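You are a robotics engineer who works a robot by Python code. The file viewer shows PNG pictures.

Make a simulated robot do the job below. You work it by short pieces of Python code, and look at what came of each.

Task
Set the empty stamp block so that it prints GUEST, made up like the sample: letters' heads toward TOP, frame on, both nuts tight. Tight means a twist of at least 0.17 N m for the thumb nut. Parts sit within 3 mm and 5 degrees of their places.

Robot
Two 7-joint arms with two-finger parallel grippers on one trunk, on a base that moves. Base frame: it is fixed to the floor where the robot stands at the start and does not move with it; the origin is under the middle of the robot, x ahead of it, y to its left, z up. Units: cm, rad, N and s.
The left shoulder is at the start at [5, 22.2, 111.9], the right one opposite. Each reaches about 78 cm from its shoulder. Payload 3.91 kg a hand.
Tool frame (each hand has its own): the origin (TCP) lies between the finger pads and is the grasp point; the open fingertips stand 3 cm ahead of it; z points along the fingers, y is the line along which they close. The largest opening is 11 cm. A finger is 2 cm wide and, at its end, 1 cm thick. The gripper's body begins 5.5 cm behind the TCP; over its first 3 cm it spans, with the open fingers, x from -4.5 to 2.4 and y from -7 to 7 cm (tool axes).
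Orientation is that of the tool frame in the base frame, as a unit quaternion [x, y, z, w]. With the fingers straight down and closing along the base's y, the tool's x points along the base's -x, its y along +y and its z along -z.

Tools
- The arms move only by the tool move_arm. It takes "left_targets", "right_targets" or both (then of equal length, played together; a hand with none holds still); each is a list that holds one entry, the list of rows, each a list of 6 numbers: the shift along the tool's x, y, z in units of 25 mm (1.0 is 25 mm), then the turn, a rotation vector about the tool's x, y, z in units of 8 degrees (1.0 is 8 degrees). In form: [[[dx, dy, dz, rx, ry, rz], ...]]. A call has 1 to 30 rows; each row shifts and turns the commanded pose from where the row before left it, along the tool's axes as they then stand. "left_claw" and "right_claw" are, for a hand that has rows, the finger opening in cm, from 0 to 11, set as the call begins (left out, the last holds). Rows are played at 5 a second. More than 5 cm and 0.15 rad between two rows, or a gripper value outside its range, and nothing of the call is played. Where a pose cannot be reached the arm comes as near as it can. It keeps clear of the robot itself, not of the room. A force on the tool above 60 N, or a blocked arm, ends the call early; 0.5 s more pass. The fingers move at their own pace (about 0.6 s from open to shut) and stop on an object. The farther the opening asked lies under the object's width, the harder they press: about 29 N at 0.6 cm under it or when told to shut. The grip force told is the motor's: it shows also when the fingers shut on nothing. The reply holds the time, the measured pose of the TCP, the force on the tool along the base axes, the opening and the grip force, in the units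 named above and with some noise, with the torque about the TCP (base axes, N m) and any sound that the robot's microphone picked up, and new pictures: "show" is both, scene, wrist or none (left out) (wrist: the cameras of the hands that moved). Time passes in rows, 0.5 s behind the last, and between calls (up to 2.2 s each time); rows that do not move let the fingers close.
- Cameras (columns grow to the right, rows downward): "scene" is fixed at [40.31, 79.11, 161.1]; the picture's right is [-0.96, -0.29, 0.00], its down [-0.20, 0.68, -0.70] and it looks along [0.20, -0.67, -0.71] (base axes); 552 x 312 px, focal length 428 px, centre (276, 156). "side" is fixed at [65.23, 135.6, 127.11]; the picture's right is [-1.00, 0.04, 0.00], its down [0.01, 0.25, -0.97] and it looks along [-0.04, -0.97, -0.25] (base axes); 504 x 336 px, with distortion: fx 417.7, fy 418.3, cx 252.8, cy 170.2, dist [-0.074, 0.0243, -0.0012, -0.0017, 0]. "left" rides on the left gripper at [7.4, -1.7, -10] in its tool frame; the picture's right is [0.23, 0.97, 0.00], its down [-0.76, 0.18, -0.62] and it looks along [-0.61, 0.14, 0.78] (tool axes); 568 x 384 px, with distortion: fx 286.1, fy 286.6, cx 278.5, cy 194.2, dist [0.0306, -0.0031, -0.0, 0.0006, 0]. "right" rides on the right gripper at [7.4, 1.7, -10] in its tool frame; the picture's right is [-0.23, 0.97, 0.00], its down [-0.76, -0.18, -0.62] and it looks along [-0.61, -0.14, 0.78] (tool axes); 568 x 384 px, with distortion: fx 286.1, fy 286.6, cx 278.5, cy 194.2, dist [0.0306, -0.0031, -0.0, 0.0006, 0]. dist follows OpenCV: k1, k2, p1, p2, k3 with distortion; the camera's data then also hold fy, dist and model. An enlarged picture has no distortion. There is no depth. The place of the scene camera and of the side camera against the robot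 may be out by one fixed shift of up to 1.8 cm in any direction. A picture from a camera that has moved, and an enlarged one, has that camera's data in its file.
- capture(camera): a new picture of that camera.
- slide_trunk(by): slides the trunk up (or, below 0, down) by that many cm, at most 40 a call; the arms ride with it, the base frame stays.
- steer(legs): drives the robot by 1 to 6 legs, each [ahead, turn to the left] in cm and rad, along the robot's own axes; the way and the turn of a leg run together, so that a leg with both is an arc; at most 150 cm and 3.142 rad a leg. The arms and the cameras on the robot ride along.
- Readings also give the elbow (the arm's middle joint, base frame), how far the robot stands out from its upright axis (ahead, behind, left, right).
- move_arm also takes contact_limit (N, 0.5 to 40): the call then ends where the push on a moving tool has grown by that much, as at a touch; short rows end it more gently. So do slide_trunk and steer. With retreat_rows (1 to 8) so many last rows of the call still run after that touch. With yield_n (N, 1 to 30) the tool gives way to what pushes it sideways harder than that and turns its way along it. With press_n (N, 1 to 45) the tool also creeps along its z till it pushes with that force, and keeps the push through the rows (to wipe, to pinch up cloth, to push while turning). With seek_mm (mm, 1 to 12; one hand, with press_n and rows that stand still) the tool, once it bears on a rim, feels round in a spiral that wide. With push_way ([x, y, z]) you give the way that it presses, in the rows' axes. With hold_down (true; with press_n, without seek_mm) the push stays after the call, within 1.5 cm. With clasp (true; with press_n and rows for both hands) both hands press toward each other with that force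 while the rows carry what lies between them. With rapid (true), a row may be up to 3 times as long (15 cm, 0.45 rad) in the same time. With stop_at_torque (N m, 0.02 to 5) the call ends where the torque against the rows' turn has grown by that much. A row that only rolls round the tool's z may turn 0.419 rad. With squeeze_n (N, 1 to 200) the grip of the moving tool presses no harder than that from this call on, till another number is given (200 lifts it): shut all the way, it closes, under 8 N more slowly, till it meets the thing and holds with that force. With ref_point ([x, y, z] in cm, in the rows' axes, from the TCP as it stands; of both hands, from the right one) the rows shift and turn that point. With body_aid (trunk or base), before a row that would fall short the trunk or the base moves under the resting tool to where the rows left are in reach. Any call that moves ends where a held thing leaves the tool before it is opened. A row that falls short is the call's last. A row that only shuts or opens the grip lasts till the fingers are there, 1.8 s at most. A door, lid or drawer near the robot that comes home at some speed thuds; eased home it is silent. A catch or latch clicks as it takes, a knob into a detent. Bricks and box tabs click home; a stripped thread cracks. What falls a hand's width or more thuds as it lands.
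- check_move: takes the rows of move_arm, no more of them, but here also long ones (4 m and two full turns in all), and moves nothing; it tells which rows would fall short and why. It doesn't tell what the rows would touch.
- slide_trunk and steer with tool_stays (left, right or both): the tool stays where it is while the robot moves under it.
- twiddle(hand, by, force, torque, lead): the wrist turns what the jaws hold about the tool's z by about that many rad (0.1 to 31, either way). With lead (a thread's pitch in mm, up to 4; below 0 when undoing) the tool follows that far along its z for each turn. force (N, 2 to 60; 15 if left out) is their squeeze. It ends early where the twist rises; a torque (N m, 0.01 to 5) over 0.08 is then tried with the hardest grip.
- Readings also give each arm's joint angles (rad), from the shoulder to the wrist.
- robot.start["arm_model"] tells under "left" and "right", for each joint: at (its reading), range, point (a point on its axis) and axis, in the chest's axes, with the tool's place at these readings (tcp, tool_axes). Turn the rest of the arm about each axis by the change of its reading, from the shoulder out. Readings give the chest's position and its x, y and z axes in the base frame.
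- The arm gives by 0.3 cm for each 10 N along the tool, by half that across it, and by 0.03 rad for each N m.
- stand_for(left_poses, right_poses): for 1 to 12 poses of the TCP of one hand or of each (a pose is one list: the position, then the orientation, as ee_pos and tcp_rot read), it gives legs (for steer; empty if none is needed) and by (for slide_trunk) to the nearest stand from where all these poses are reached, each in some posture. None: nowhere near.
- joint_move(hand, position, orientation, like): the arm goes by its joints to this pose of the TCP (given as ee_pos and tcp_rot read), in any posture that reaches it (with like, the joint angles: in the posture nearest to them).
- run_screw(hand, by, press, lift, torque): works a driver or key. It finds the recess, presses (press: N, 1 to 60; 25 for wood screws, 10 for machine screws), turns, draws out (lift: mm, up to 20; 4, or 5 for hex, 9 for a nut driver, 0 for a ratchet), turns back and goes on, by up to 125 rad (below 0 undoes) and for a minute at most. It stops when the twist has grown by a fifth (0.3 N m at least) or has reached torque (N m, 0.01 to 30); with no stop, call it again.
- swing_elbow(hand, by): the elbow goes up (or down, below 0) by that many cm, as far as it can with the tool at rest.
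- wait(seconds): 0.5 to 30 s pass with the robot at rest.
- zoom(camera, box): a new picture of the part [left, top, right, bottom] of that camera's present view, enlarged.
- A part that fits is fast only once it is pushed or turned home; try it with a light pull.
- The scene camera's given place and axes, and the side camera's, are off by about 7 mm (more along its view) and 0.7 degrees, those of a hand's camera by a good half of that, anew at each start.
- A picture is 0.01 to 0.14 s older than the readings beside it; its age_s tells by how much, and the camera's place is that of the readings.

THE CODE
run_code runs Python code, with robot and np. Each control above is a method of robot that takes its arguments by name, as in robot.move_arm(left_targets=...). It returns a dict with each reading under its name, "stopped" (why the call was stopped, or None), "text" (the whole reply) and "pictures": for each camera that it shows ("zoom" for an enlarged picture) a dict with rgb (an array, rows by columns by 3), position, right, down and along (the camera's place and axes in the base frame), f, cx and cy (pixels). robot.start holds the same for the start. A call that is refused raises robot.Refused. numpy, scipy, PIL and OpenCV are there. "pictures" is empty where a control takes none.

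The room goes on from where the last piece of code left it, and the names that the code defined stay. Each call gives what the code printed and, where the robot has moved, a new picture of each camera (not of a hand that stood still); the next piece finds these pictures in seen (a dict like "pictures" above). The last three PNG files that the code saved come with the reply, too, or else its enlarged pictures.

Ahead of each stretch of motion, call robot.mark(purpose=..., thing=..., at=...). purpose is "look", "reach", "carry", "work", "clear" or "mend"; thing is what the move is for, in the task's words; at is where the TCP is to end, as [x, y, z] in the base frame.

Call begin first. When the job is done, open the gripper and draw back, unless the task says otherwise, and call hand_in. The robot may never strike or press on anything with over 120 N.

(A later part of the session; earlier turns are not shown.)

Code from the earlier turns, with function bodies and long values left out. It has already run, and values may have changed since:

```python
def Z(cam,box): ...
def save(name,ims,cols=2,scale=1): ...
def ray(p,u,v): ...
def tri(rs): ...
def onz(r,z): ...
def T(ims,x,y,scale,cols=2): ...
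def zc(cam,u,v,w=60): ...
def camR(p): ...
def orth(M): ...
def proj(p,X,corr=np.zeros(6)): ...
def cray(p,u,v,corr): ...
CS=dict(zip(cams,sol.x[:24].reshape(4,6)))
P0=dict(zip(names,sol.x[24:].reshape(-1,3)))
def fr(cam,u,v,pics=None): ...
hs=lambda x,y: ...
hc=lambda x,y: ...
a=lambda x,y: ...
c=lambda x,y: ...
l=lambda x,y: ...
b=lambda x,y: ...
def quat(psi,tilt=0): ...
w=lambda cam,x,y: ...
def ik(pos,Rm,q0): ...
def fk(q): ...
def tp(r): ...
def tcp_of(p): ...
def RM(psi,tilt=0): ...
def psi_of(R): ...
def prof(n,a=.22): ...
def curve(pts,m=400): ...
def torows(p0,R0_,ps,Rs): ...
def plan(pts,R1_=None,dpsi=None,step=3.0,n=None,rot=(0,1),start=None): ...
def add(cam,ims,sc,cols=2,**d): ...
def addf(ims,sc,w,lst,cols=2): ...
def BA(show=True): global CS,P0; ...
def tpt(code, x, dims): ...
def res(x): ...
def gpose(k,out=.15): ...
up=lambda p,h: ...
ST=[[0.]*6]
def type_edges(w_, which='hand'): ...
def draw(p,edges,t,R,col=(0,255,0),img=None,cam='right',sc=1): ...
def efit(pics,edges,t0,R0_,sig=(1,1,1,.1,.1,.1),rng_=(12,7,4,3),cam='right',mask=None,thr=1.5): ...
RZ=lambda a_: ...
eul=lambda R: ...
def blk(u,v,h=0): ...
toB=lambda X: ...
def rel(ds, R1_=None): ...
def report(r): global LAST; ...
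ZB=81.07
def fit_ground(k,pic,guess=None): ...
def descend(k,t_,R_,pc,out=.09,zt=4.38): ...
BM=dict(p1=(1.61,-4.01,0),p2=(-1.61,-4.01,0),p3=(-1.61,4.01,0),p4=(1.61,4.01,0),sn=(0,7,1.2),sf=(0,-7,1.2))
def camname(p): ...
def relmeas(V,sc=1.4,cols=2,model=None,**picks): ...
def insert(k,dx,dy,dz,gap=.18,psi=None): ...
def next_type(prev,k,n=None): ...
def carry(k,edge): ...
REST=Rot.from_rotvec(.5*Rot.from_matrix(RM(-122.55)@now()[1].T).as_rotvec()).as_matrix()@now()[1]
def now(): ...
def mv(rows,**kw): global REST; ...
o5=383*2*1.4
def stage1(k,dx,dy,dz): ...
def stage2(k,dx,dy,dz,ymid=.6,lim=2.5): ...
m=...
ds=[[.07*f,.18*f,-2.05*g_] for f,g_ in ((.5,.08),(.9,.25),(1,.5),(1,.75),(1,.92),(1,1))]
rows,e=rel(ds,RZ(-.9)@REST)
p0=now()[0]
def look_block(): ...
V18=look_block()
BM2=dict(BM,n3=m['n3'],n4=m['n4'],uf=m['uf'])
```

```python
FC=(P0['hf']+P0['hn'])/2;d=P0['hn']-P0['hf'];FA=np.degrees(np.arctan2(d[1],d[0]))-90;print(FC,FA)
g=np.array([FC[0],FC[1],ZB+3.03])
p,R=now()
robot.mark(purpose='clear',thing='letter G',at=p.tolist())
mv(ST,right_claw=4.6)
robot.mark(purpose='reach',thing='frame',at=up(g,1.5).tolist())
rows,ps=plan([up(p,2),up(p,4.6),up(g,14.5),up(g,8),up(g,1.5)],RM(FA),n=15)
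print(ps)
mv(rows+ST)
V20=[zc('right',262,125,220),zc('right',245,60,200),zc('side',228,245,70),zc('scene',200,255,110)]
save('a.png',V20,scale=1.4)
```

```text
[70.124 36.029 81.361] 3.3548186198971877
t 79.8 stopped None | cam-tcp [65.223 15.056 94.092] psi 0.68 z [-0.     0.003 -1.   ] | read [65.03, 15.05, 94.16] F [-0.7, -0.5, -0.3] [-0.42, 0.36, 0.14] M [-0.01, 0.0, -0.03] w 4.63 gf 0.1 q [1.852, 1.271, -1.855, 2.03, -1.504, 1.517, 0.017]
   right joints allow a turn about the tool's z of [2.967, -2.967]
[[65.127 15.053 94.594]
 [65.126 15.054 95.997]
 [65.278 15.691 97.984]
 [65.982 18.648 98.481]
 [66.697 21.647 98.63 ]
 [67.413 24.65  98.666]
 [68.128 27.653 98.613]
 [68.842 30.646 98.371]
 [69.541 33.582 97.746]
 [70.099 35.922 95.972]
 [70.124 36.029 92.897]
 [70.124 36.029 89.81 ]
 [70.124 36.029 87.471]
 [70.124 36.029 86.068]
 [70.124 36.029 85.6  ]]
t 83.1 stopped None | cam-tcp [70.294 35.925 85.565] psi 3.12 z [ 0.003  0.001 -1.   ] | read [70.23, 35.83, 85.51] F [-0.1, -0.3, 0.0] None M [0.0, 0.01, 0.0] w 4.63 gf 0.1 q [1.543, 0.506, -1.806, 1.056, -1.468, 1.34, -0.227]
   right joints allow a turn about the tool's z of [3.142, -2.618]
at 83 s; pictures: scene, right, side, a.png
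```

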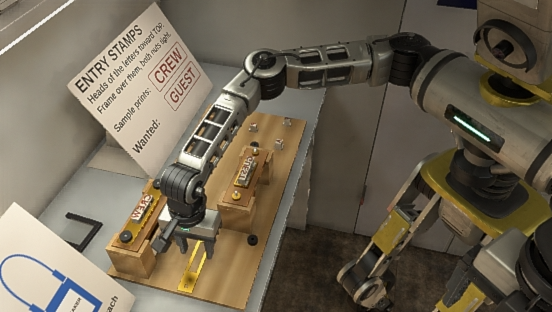

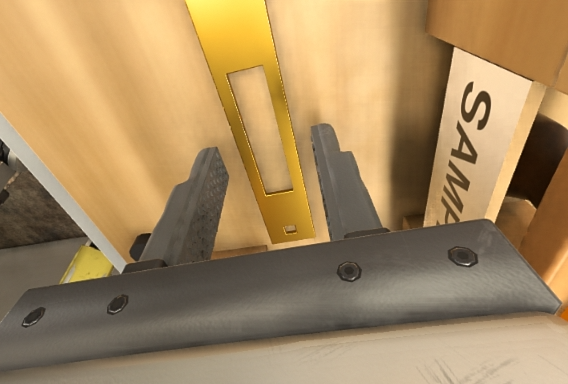

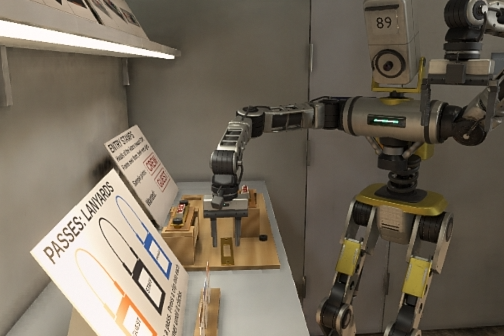

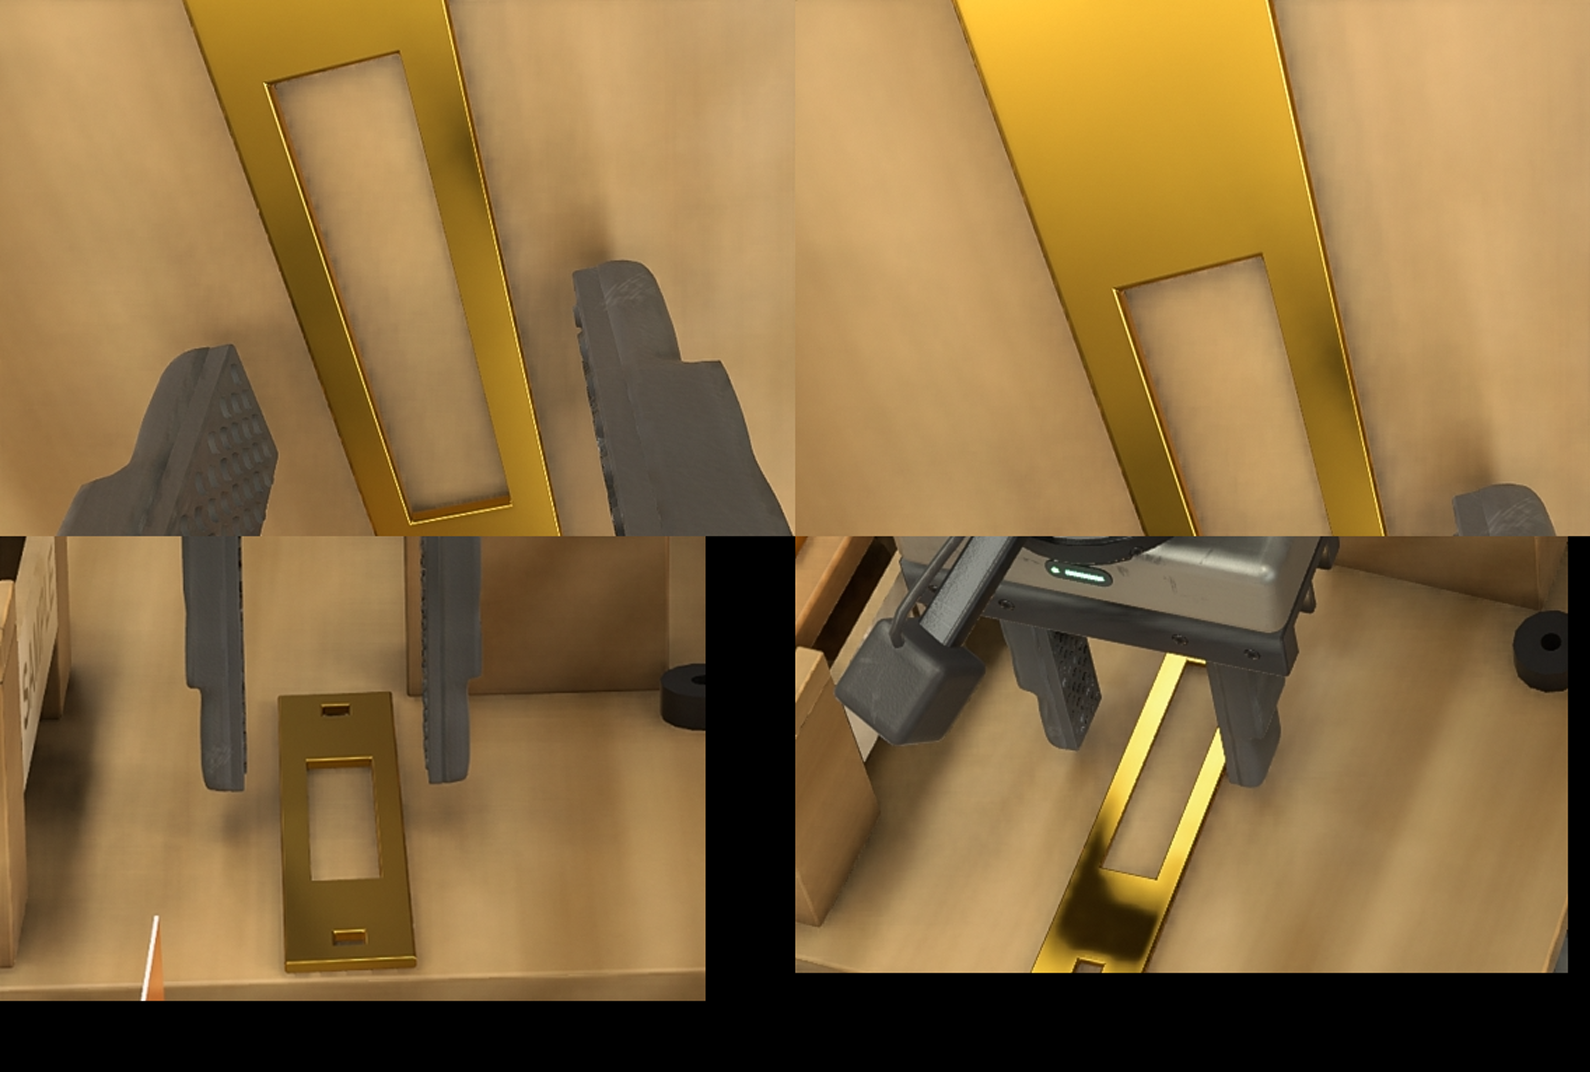

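```python
pc,Rc_=tcp_of(V20[0])
ws=np.array([onz(cray(*T(V20,*uv,1.4),CS['right']),81.36) for uv in [(512,505),(409,525),(263,83),(400,50)]]);print(ws)
d=ws[2]+ws[3]-ws[0]-ws[1];FA2=np.degrees(np.arctan2(d[1],d[0]))-90;print(FA2,np.linalg.norm(d)/2,np.linalg.norm(ws[0]-ws[1]),np.linalg.norm(ws[2]-ws[3]),Rc_.T@(ws.mean(0)-pc))
print([P0[n] for n in('w1','w2','w3','w4')])
tt=lambda V,l_:tri([cray(*T(V,*uv,1.4),CS[camname(T(V,*uv,1.4)[0])]) for uv in l_])
print('tips',tt(V20,[(572,271),(244,790),(1079,750)]),tt(V20,[(234,344),(428,784),(1227,780)]))
o,d=fr('right',490,219,seen);o=Rc_.T@(o-pc);d=Rc_.T@d;print('body corner',o+d*(-5.5-o[2])/d[2])
```

```text
[[71.236 32.344 81.36 ]
 [69.421 32.215 81.36 ]
 [68.994 39.725 81.36 ]
 [70.817 39.82  81.36 ]]
3.2255492471503686 7.504937456207264 1.8196347191833047 1.8254846814615204 [ 0.105 -0.186  4.205]
[array([71.195, 32.388, 81.353]), array([69.431, 32.292, 81.372]), array([69.034, 39.7  , 81.364]), array([70.772, 39.804, 81.357])]
tips (array([72.583, 37.009, 82.576]), [0.04, 0.02, 0.04]) (array([67.874, 36.724, 82.56 ]), [0.01, 0.03, 0.03])
body corner [ 2.288  5.465 -5.5  ]
at 83 s; pictures: none, as the robot has not moved
```

```python
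ds=[[-.18*f,.10*f,-1.47*g_] for f,g_ in ((.4,.12),(.8,.35),(1,.6),(1,.78),(1,.89),(1,.95),(1,1))]
rows,e=rel(ds,RM(3.3))
robot.mark(purpose='reach',thing='frame',at=e.tolist())
r=mv(rows+ST*2,contact_limit=2.5)
V21=[zc('right',262,125,220),zc('side',228,250,40),zc('scene',200,260,70)]
save('a.png',V21,scale=1.4)
```

```text
t 85.5 stopped stopped in row 9 (right hand): the force on the tool changed by as much as was asked; the commanded pose now lies on the row's line, as far along as the tool got | cam-tcp [70.111 36.078 84.261] psi 3.03 z [ 0.     0.003 -1.   ] | read [69.96, 36.01, 84.07] F [0.2, -0.3, -0.7] [0.47, 1.45, 2.18] M [-0.01, 0.03, -0.01] w 4.63 gf 0.3 q [1.518, 0.496, -1.81, 1.045, -1.477, 1.319, -0.223]
   right joints allow a turn about the tool's z of [3.142, -2.793]
at 86 s; pictures: scene, right, side, a.png
```

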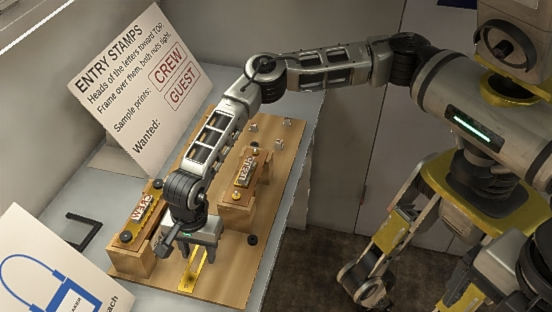

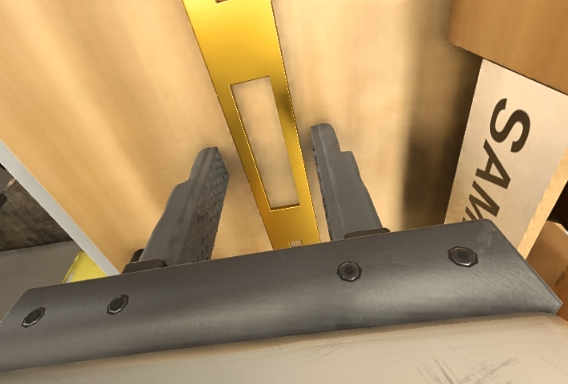

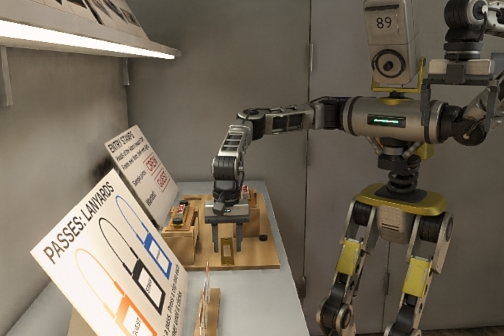

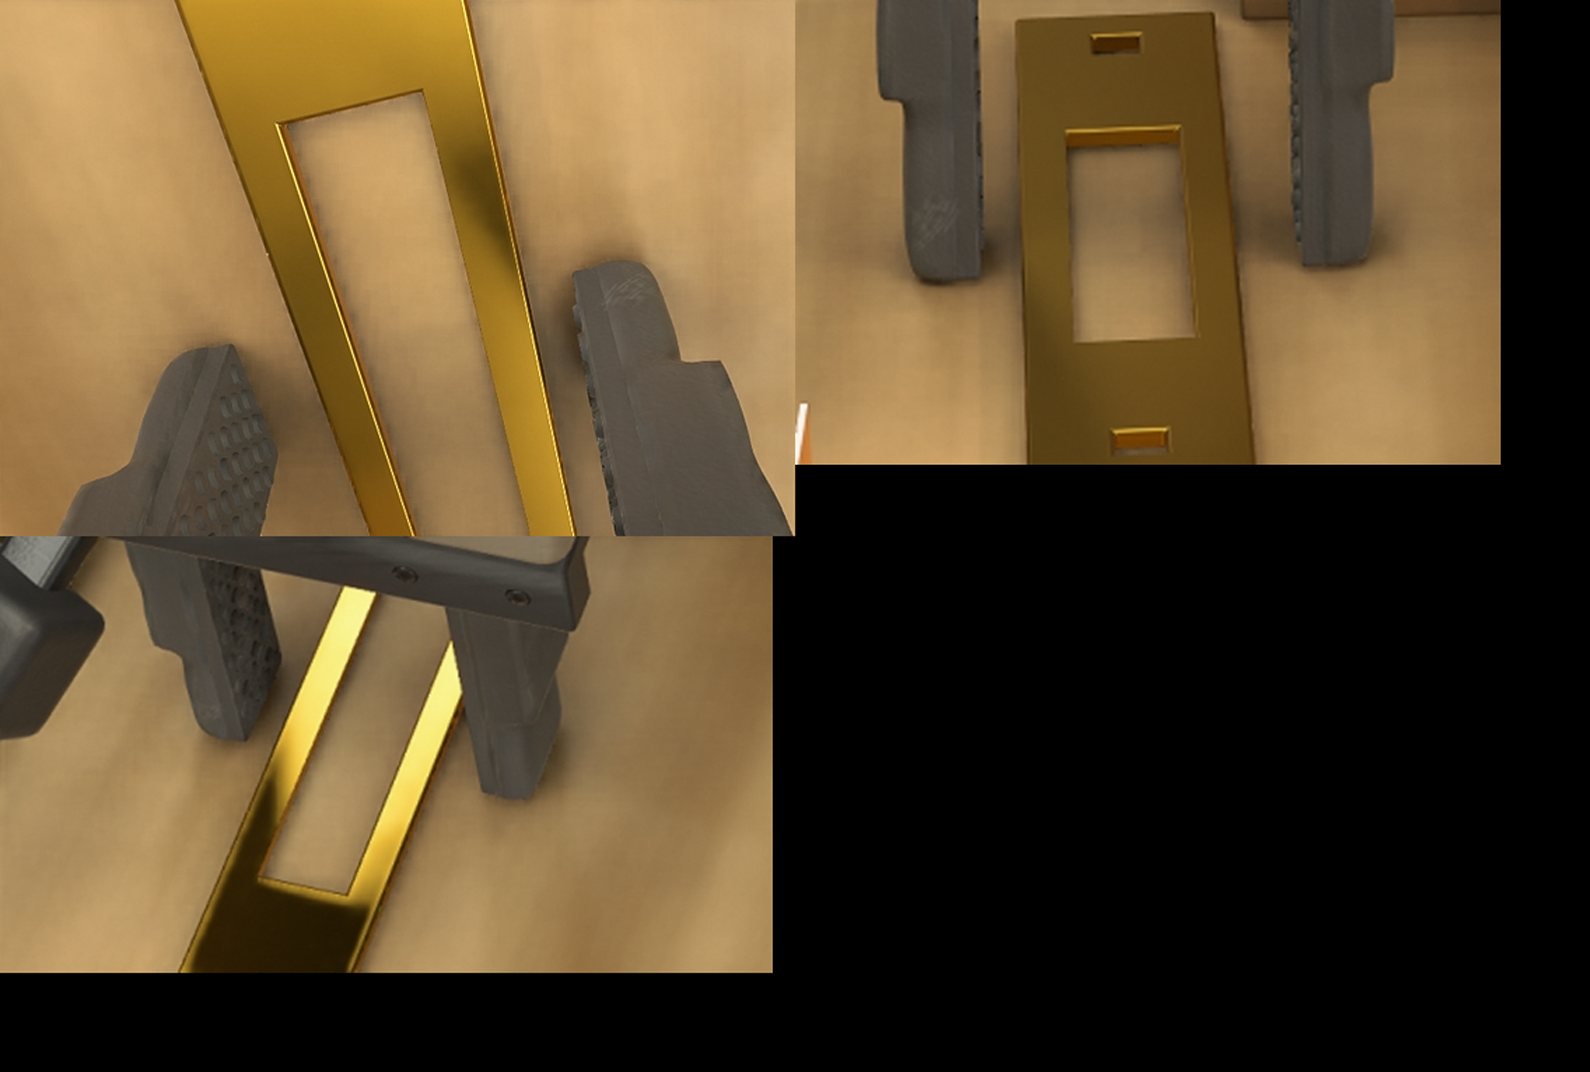

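```python
r=mv(ST,right_claw=0,squeeze_n=20)
V22=[zc('right',262,135,240),zc('side',228,250,40)]
save('a.png',V22,scale=1.4)
```

```text
t 87.3 stopped None | cam-tcp [70.123 36.083 84.266] psi 3.05 z [ 0.001  0.003 -1.   ] | read [69.97, 36.01, 84.08] F [-0.7, 0.4, -0.1] [-0.05, -0.1, 0.05] M [-0.04, 0.02, 0.0] w 3.13 gf 17.9 q [1.518, 0.496, -1.81, 1.047, -1.478, 1.318, -0.223]
   right joints allow a turn about the tool's z of [3.142, -2.793]
at 87 s; pictures: scene, right, side, a.png
```

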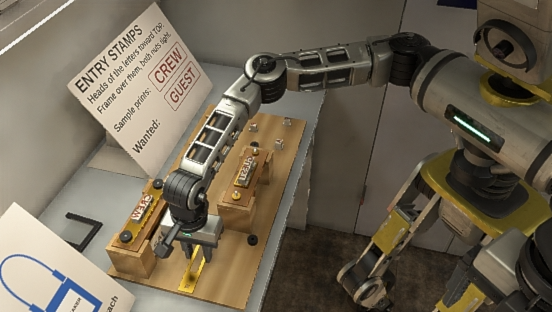

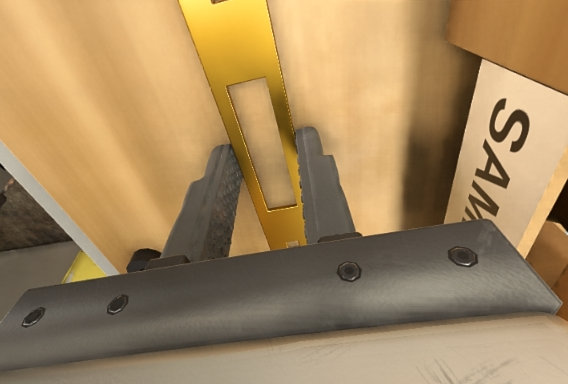

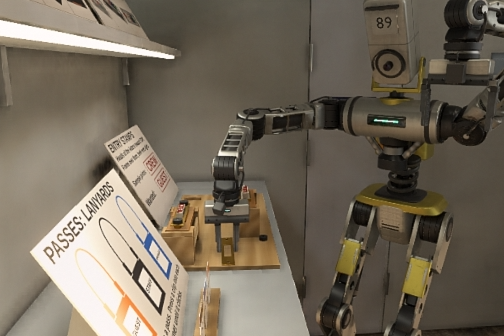

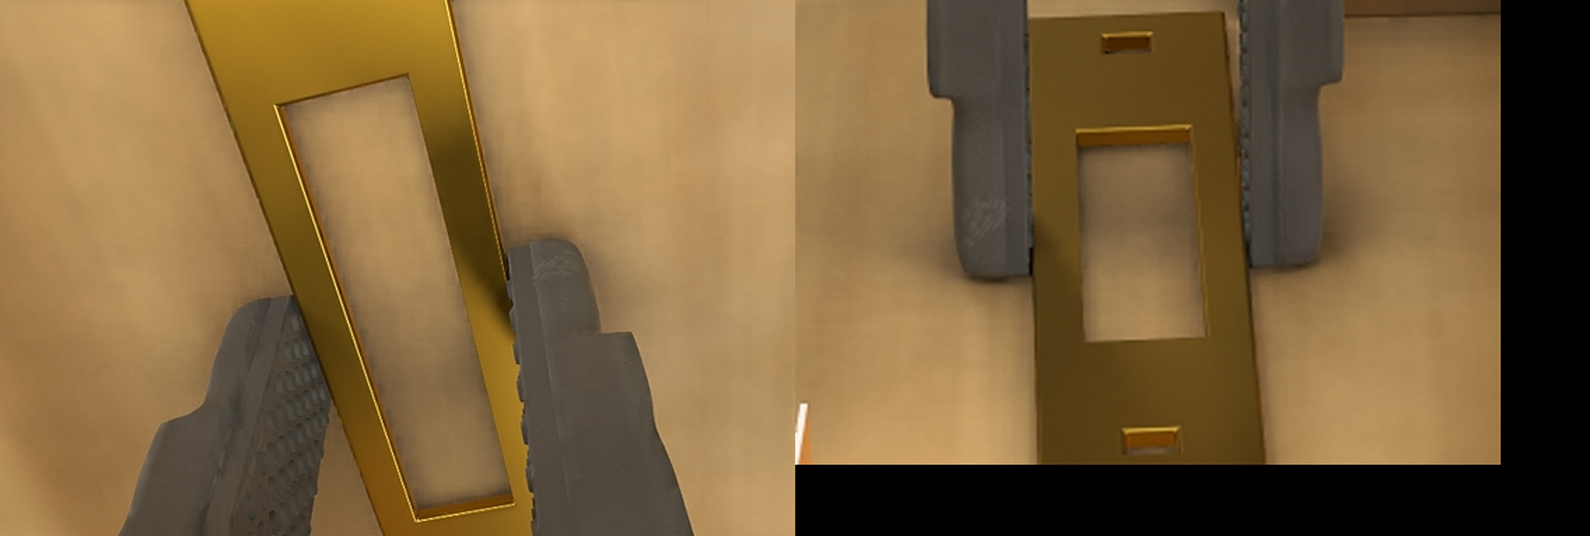

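```python
p,R=now()
hv=blk(.04,0,0);hv[2]=96.0
robot.mark(purpose='carry',thing='frame',at=hv.tolist())
rows,ps=plan([up(p,8),up(p,15.5),up(hv,3.2),hv],RM(1.35),rot=(.3,.9),n=22)
print(ps)
mv(rows+ST)
def look_frame():
    V=[zc('right',250,90,140),zc('right',275,200,160),zc('side',243,193,45),zc('scene',243,174,100)]
    save('b.png',V,scale=1.4);return V
V23=look_frame()
```

```text
[[70.046 36.047 84.374]
 [70.046 36.047 84.977]
 [70.046 36.047 85.982]
 [70.046 36.047 87.389]
 [70.046 36.047 89.198]
 [70.046 36.047 91.144]
 [70.046 36.047 93.09 ]
 [70.046 36.047 95.036]
 [69.991 35.846 96.953]
 [69.637 34.554 98.317]
 [69.157 32.8   98.99 ]
 [68.65  30.95  99.31 ]
 [68.137 29.077 99.436]
 [67.623 27.201 99.44 ]
 [67.109 25.326 99.358]
 [66.597 23.458 99.179]
 [66.091 21.609 98.85 ]
 [65.636 19.947 98.308]
 [65.319 18.791 97.581]
 [65.161 18.216 96.783]
 [65.122 18.072 96.201]
 [65.12  18.063 96.   ]]
t 92.1 stopped None | cam-tcp [65.293 18.199 96.009] psi 1.48 z [ 0.002 -0.003 -1.   ] | read [65.0, 18.1, 95.96] F [0.1, -0.3, -0.9] None M [-0.01, -0.04, -0.01] w 3.16 gf 17.3 q [1.824, 1.159, -1.773, 1.951, -1.468, 1.564, 0.042]
   right joints allow a turn about the tool's z of [2.967, -2.967]
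at 92 s; pictures: scene, right, side, b.png
```

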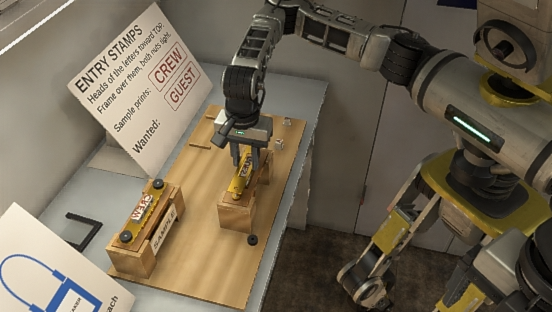

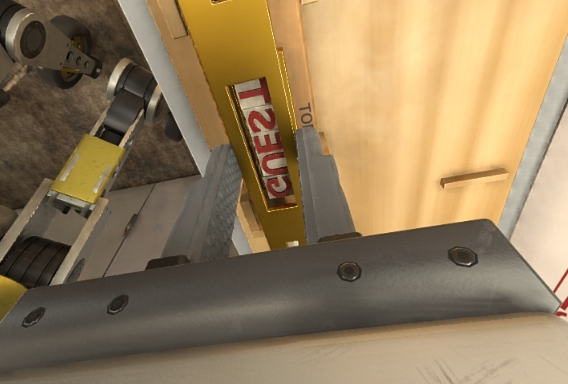

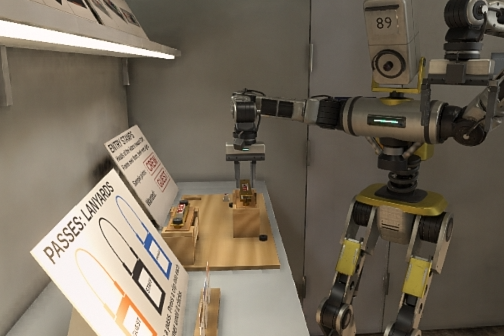

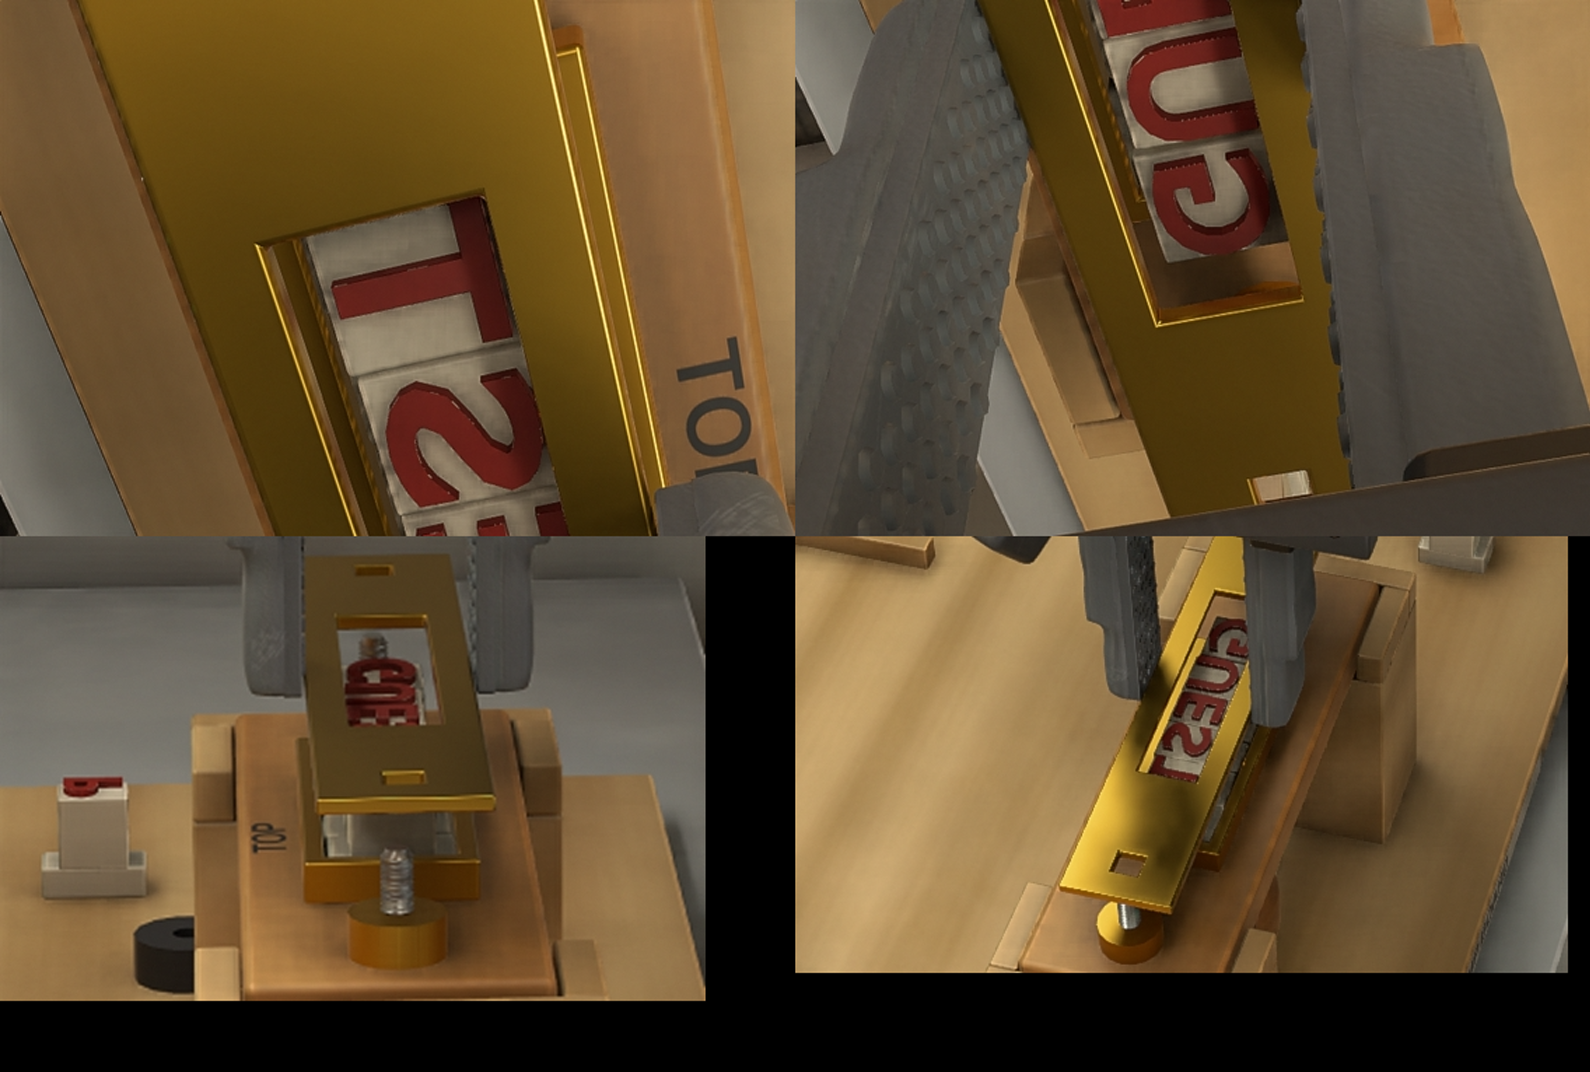

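```python
BM3=dict(BM,t3=(-.82,2.27,1.58),g3=(-.82,-3.54,1.58))
m=relmeas(V23,model=BM3,p4=[(582,46),(304,862)],p3=[(480,860),(1220,855)],p1=[(296,739)],sn=[(397,849)],sf=[(372,636)],t3=[(355,377)],g3=[(1167,264)],
 w3=[(255,245),(441,723),(1200,783)],w4=[(485,188),(346,725),(1137,771)],w1=[(1302,300),(333,616),(1213,590)],w2=[(1156,327),(427,614)],
 f4=[(318,800),(1060,886)],f3=[(495,797),(1171,908)],hn=[(404,778),(1128,864)],hfa=[(1248,479),(392,575)],hfb=[(1307,470),(355,576)])
```

```text
block [ 0.049  0.086 -0.004] 0.15 cam [-0.246 -0.01  -0.054] rms 0.88 max 3.7
  w3 [-1.002  3.771  2.568]
  w4 [0.789 3.793 2.571]
  w1 [ 0.807 -3.584  2.604]
  w2 [-0.968 -3.636  2.587]
  f4 [1.414 8.265 2.533]
  f3 [-1.719  8.228  2.515]
  hn [-0.141  7.085  2.552]
  hfa [-0.421 -6.426  2.634]
  hfb [ 0.342 -6.449  2.617]
at 92 s; pictures: none, as the robot has not moved
```

```python
V23b=V23[:4]+[zc('scene',238,188,50),zc('scene',246,165,50)]
save('a.png',V23b[4:],scale=1.4)
```

```text
at 92 s; pictures: a.png
```

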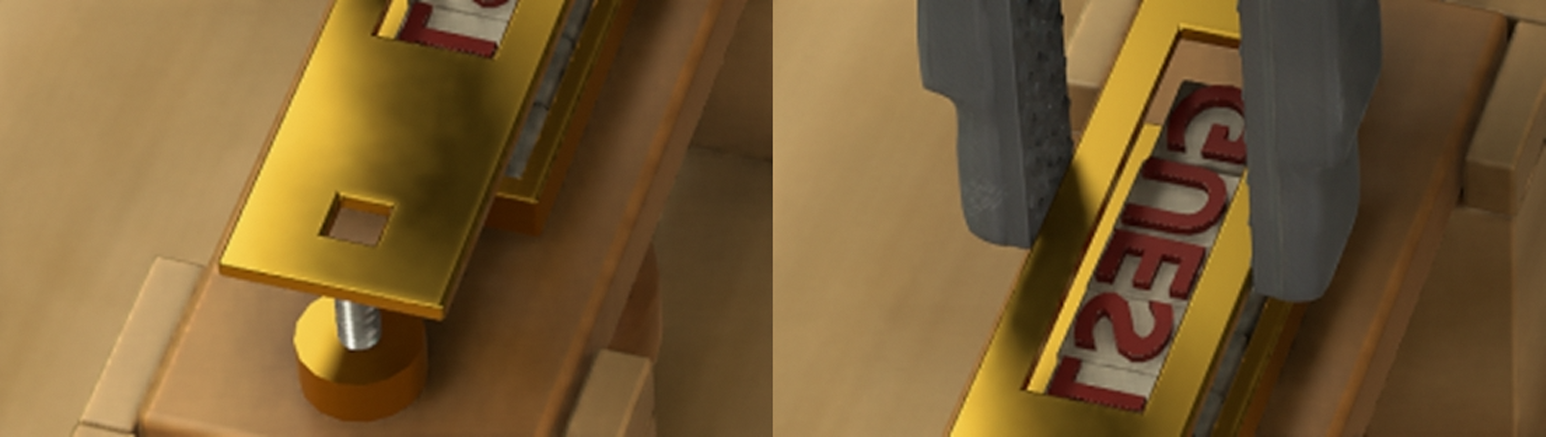

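```python
def sh(x,y): return (x if x<772.8 else x-772.8+795.2,y+o5)
BM3=dict(BM,t3=(-.82,2.27,1.58),g3=(-.82,-3.54,1.58),g4=(.78,-3.53,1.58))
m=relmeas(V23b,model=BM3,p4=[(582,46),(304,862)],p3=[(480,860),sh(542,204)],p1=[(296,739),sh(1143,123)],sn=[(397,849)],sf=[(372,636)],t3=[(355,377)],g3=[(1167,264)],g4=[sh(1183,80)],
 w3=[(255,245),(441,723),sh(497,60)],w4=[(485,188),(346,725),sh(371,37)],w1=[(1302,300),(333,616),sh(1177,23)],w2=[(1156,327),(427,614)],
 f4=[(318,800),sh(219,264)],f3=[(495,797),sh(443,308)],hn=[(404,778),sh(357,220)],hfa=[(1248,479),(392,575)],hfb=[(1307,470),(355,576)])
```

```text
block [ 0.035  0.068 -0.01 ] 0.11 cam [-0.254 -0.01  -0.023] rms 1.04 max 3.4
  w3 [-1.019  3.768  2.532]
  w4 [0.784 3.793 2.541]
  w1 [ 0.824 -3.611  2.608]
  w2 [-0.964 -3.651  2.588]
  f4 [1.417 8.277 2.535]
  f3 [-1.714  8.219  2.513]
  hn [-0.132  7.077  2.55 ]
  hfa [-0.418 -6.457  2.628]
  hfb [ 0.35  -6.478  2.612]
at 92 s; pictures: none, as the robot has not moved
```

```python
ds=[[.075*f,-.02*f,-.55*g_] for f,g_ in ((.6,.2),(1,.55),(1,.85),(1,1))]
rows,e=rel(ds,RZ(-.4)@REST)
robot.mark(purpose='carry',thing='frame',at=e.tolist())
r=mv(rows+ST,contact_limit=2.5)
def look_frame():
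    V=[zc('right',250,90,140),zc('right',275,200,160),zc('side',243,193,45),zc('scene',243,180,70)]
    save('b.png',V,scale=1.4);return V
V24=look_frame()
```

```text
t 93.3 stopped None | cam-tcp [65.242 18.17  95.436] psi 0.95 z [ 0.001 -0.002 -1.   ] | read [65.04, 17.99, 95.56] F [0.1, 1.5, -1.6] None M [0.01, -0.01, -0.03] w 3.16 gf 17.4 q [1.815, 1.162, -1.777, 1.951, -1.477, 1.555, 0.047]
   right joints allow a turn about the tool's z of [2.967, -2.967]
at 93 s; pictures: scene, right, side, b.png
```

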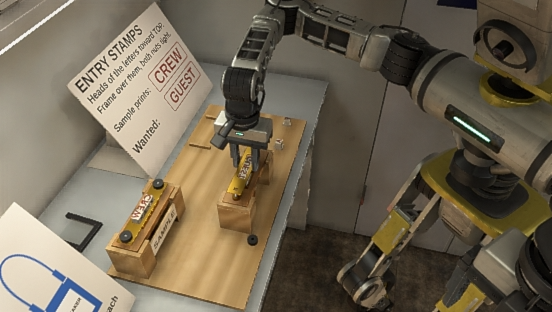

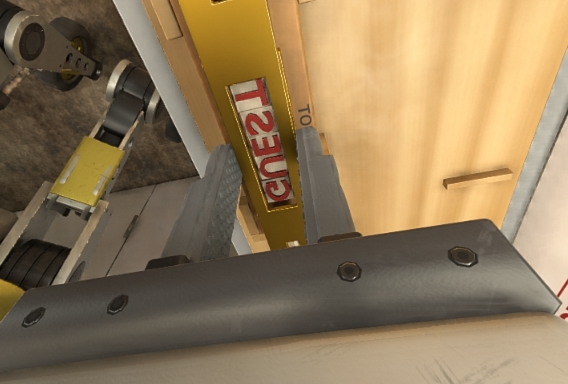

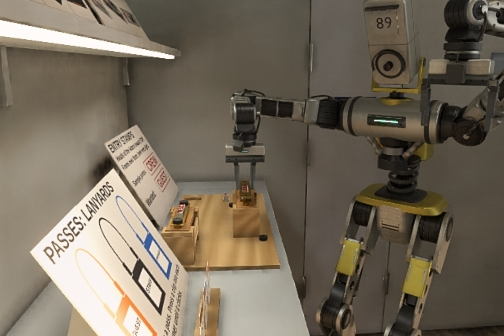

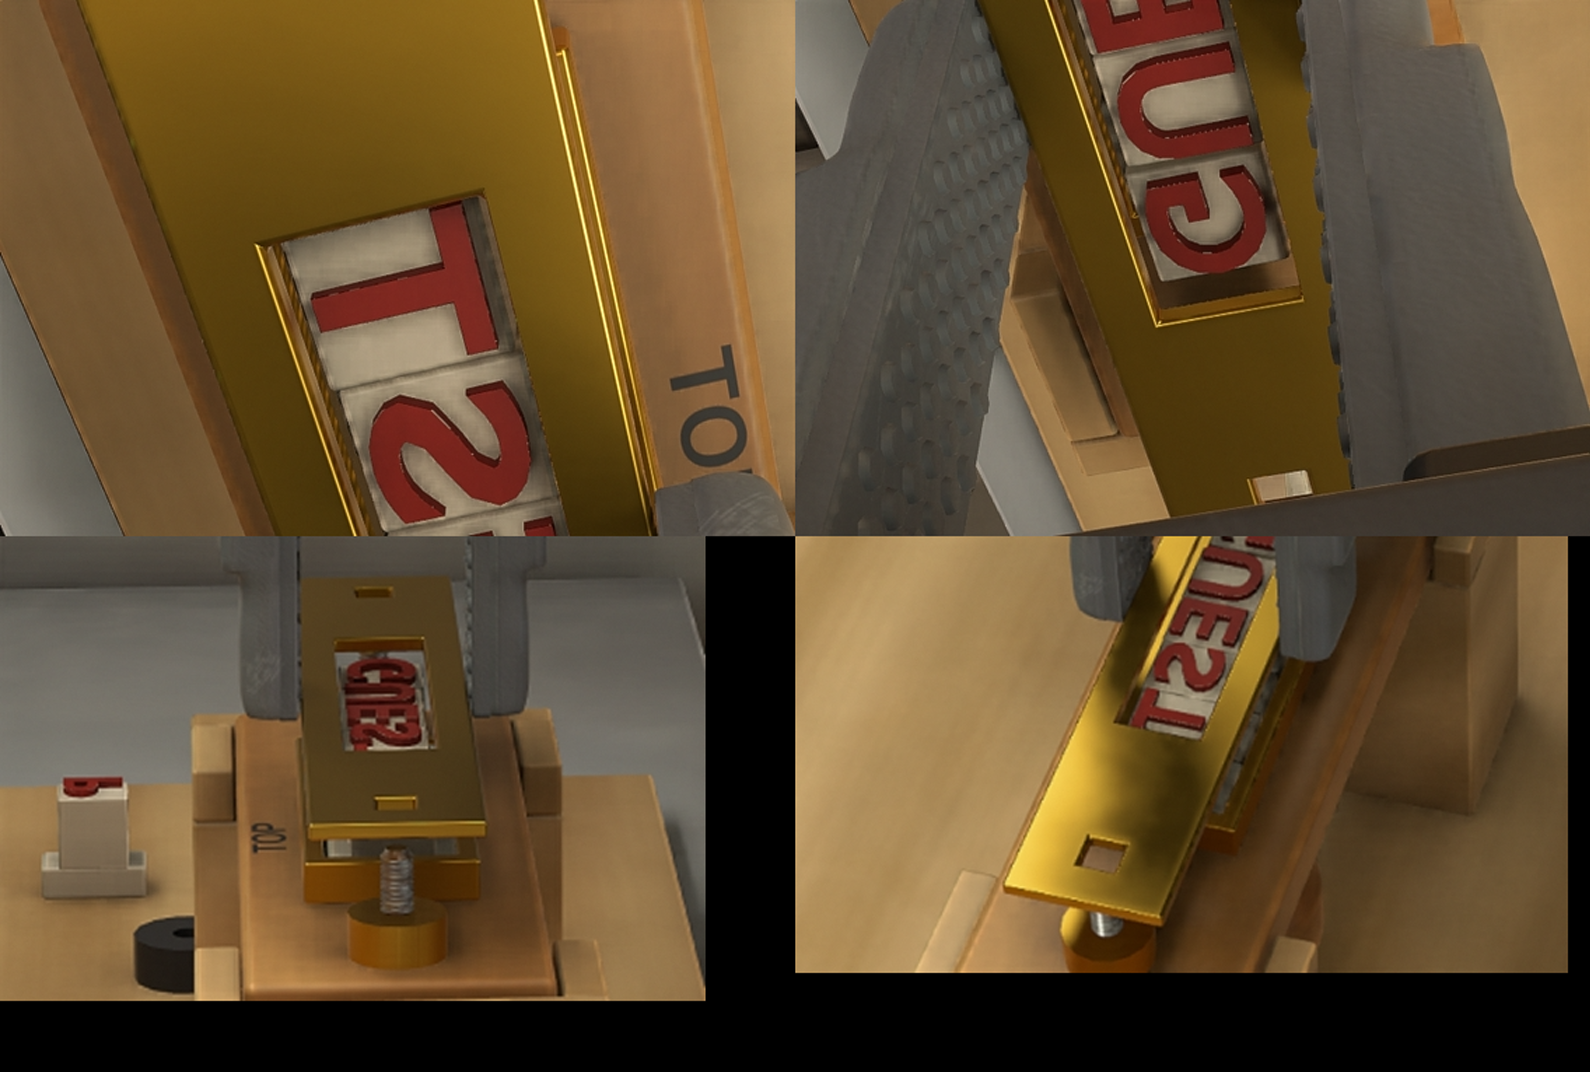

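```python
m=relmeas(V24,model=BM3,p4=[(568,49),(304,862)],p3=[(480,860),(1237,829)],p1=[(296,739)],sn=[(397,849)],t3=[(336,393)],g3=[(1160,282)],g4=[(1289,258)],
 w3=[(255,245),(437,749),(1204,742)],w4=[(485,188),(341,751),(1114,724)],w1=[(1302,300),(332,639)],w2=[(1156,327),(425,637)],
 f4=[(308,826),(1003,886)],f3=[(486,822),(1162,918)],hn=[(396,803),(1102,854)],hfa=[(1248,479),(393,598)],hfb=[(1307,470),(355,599)])
```

```text
block [ 0.04   0.04  -0.014] 0.01 cam [-0.111 -0.094  0.117] rms 0.84 max 3.4
  w3 [-0.926  3.669  2.029]
  w4 [0.887 3.679 2.031]
  w1 [ 0.854 -3.771  2.081]
  w2 [-0.928 -3.796  2.078]
  f4 [1.583 8.155 2.014]
  f3 [-1.572  8.135  2.022]
  hn [0.    6.949 2.044]
  hfa [-0.411 -6.649  2.094]
  hfb [ 0.364 -6.677  2.076]
at 93 s; pictures: none, as the robot has not moved
```

```python
ds=[[.01,.08,0],[.01,.09,-.06],[.01,.09,-.16],[.01,.09,-.3],[.01,.08,-.45],[.01,.07,-.6],[.01,.07,-.8],[.01,.07,-1.05],[.01,.07,-1.3],[.01,.07,-1.5],[.01,.07,-1.62],[.01,.07,-1.7],[.01,.07,-1.77],[.01,.07,-1.84],[.01,.07,-1.9]]
rows,e=rel(ds)
robot.mark(purpose='carry',thing='frame',at=e.tolist())
r=mv(rows+ST*2,contact_limit=3)
V25=look_frame()
```

```text
t 96.6 stopped stopped in row 14 (right hand): the force on the tool changed by as much as was asked; the commanded pose now lies on the row's line, as far along as the tool got | cam-tcp [65.212 18.188 93.764] psi 1.05 z [ 0.001  0.001 -1.   ] | read [65.09, 18.15, 93.85] F [-0.6, -0.8, -0.7] None M [0.04, -0.03, 0.02] w 3.16 gf 17.5 q [1.775, 1.161, -1.789, 1.951, -1.508, 1.513, 0.049]
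   right joints allow a turn about the tool's z of [2.967, -2.967]
at 97 s; pictures: scene, right, side, b.png
```

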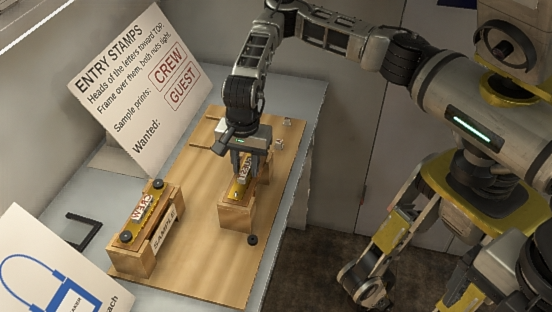

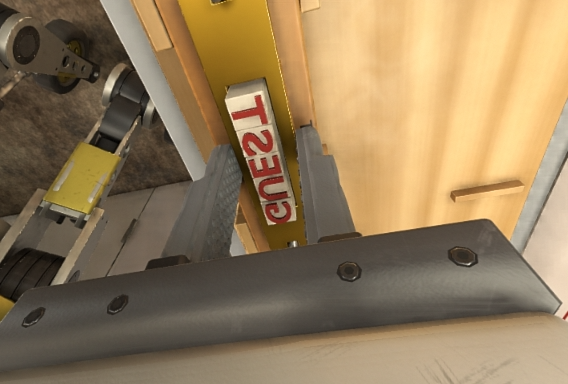

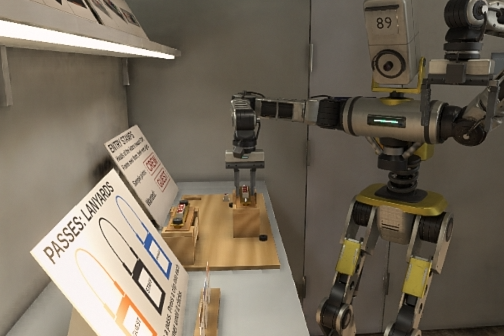

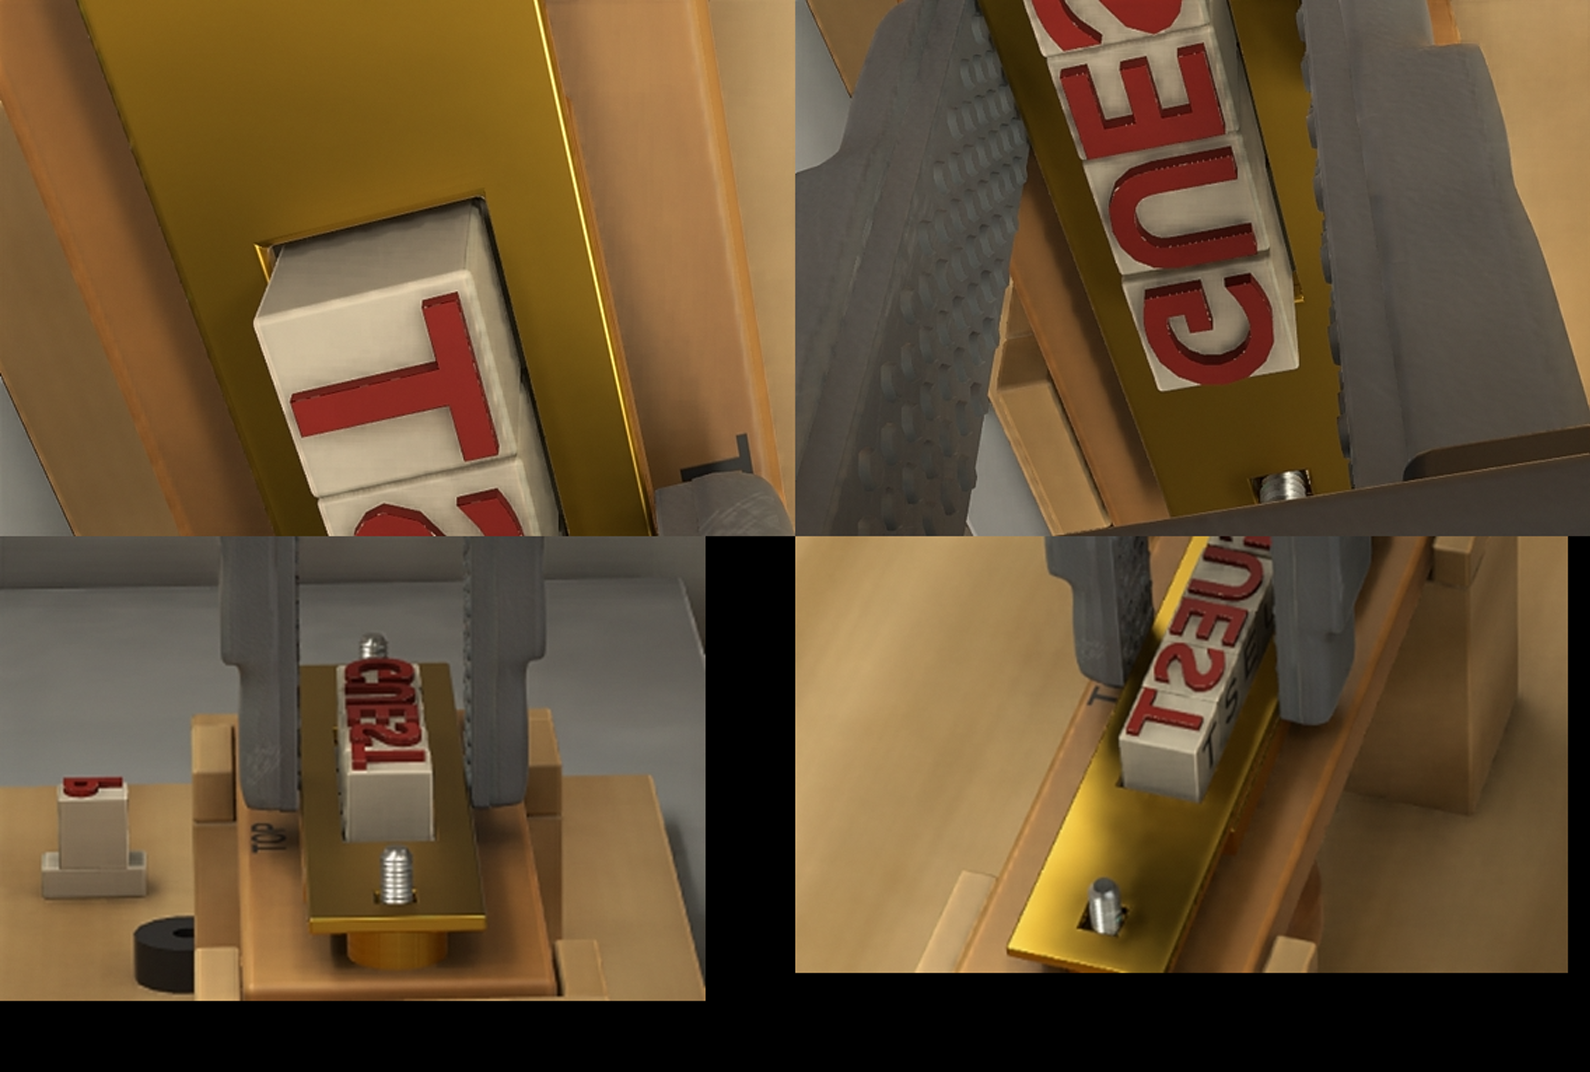

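```python
print(P0['nut1'],P0['nut2'])
g=np.array([*P0['nut1'][:2],84.15+.22])
p,R=now()
robot.mark(purpose='clear',thing='frame',at=p.tolist())
mv(ST,right_claw=4.1)
robot.mark(purpose='reach',thing='thumb nut',at=up(g,1.6).tolist())
rows,ps=plan([up(p,2),up(p,4.6),up(g,13.5),up(g,7),up(g,1.6)],RM(1.2),n=14)
mv(rows+ST)
V26=[zc('right',262,125,130),zc('side',232,200,60),zc('scene',245,170,130)]
save('a.png',V26,scale=1.4)
```

```text
[69.358  0.24  82.134] [60.314 29.04  82.064]
t 97.2 stopped None | cam-tcp [65.21  18.17  93.763] psi 1.04 z [ 0.001  0.001 -1.   ] | read [65.09, 18.14, 93.84] F [0.4, 0.5, 0.0] [-0.07, 0.05, 0.19] M [0.03, -0.01, 0.0] w 4.12 gf 0.1 q [1.775, 1.162, -1.789, 1.953, -1.508, 1.513, 0.047]
   right joints allow a turn about the tool's z of [2.967, -2.967]
t 100.2 stopped None | cam-tcp [69.544  0.299 85.849] psi 1.06 z [ 0.003 -0.003 -1.   ] | read [69.44, 0.28, 85.88] F [-0.7, -0.3, -0.1] None M [0.0, -0.02, 0.01] w 4.12 gf 0.1 q [1.696, 1.73, -1.934, 2.037, -1.7, 1.368, -0.408]
   right joints allow a turn about the tool's z of [3.316, -2.443]
at 100 s; pictures: scene, right, side, a.png
```

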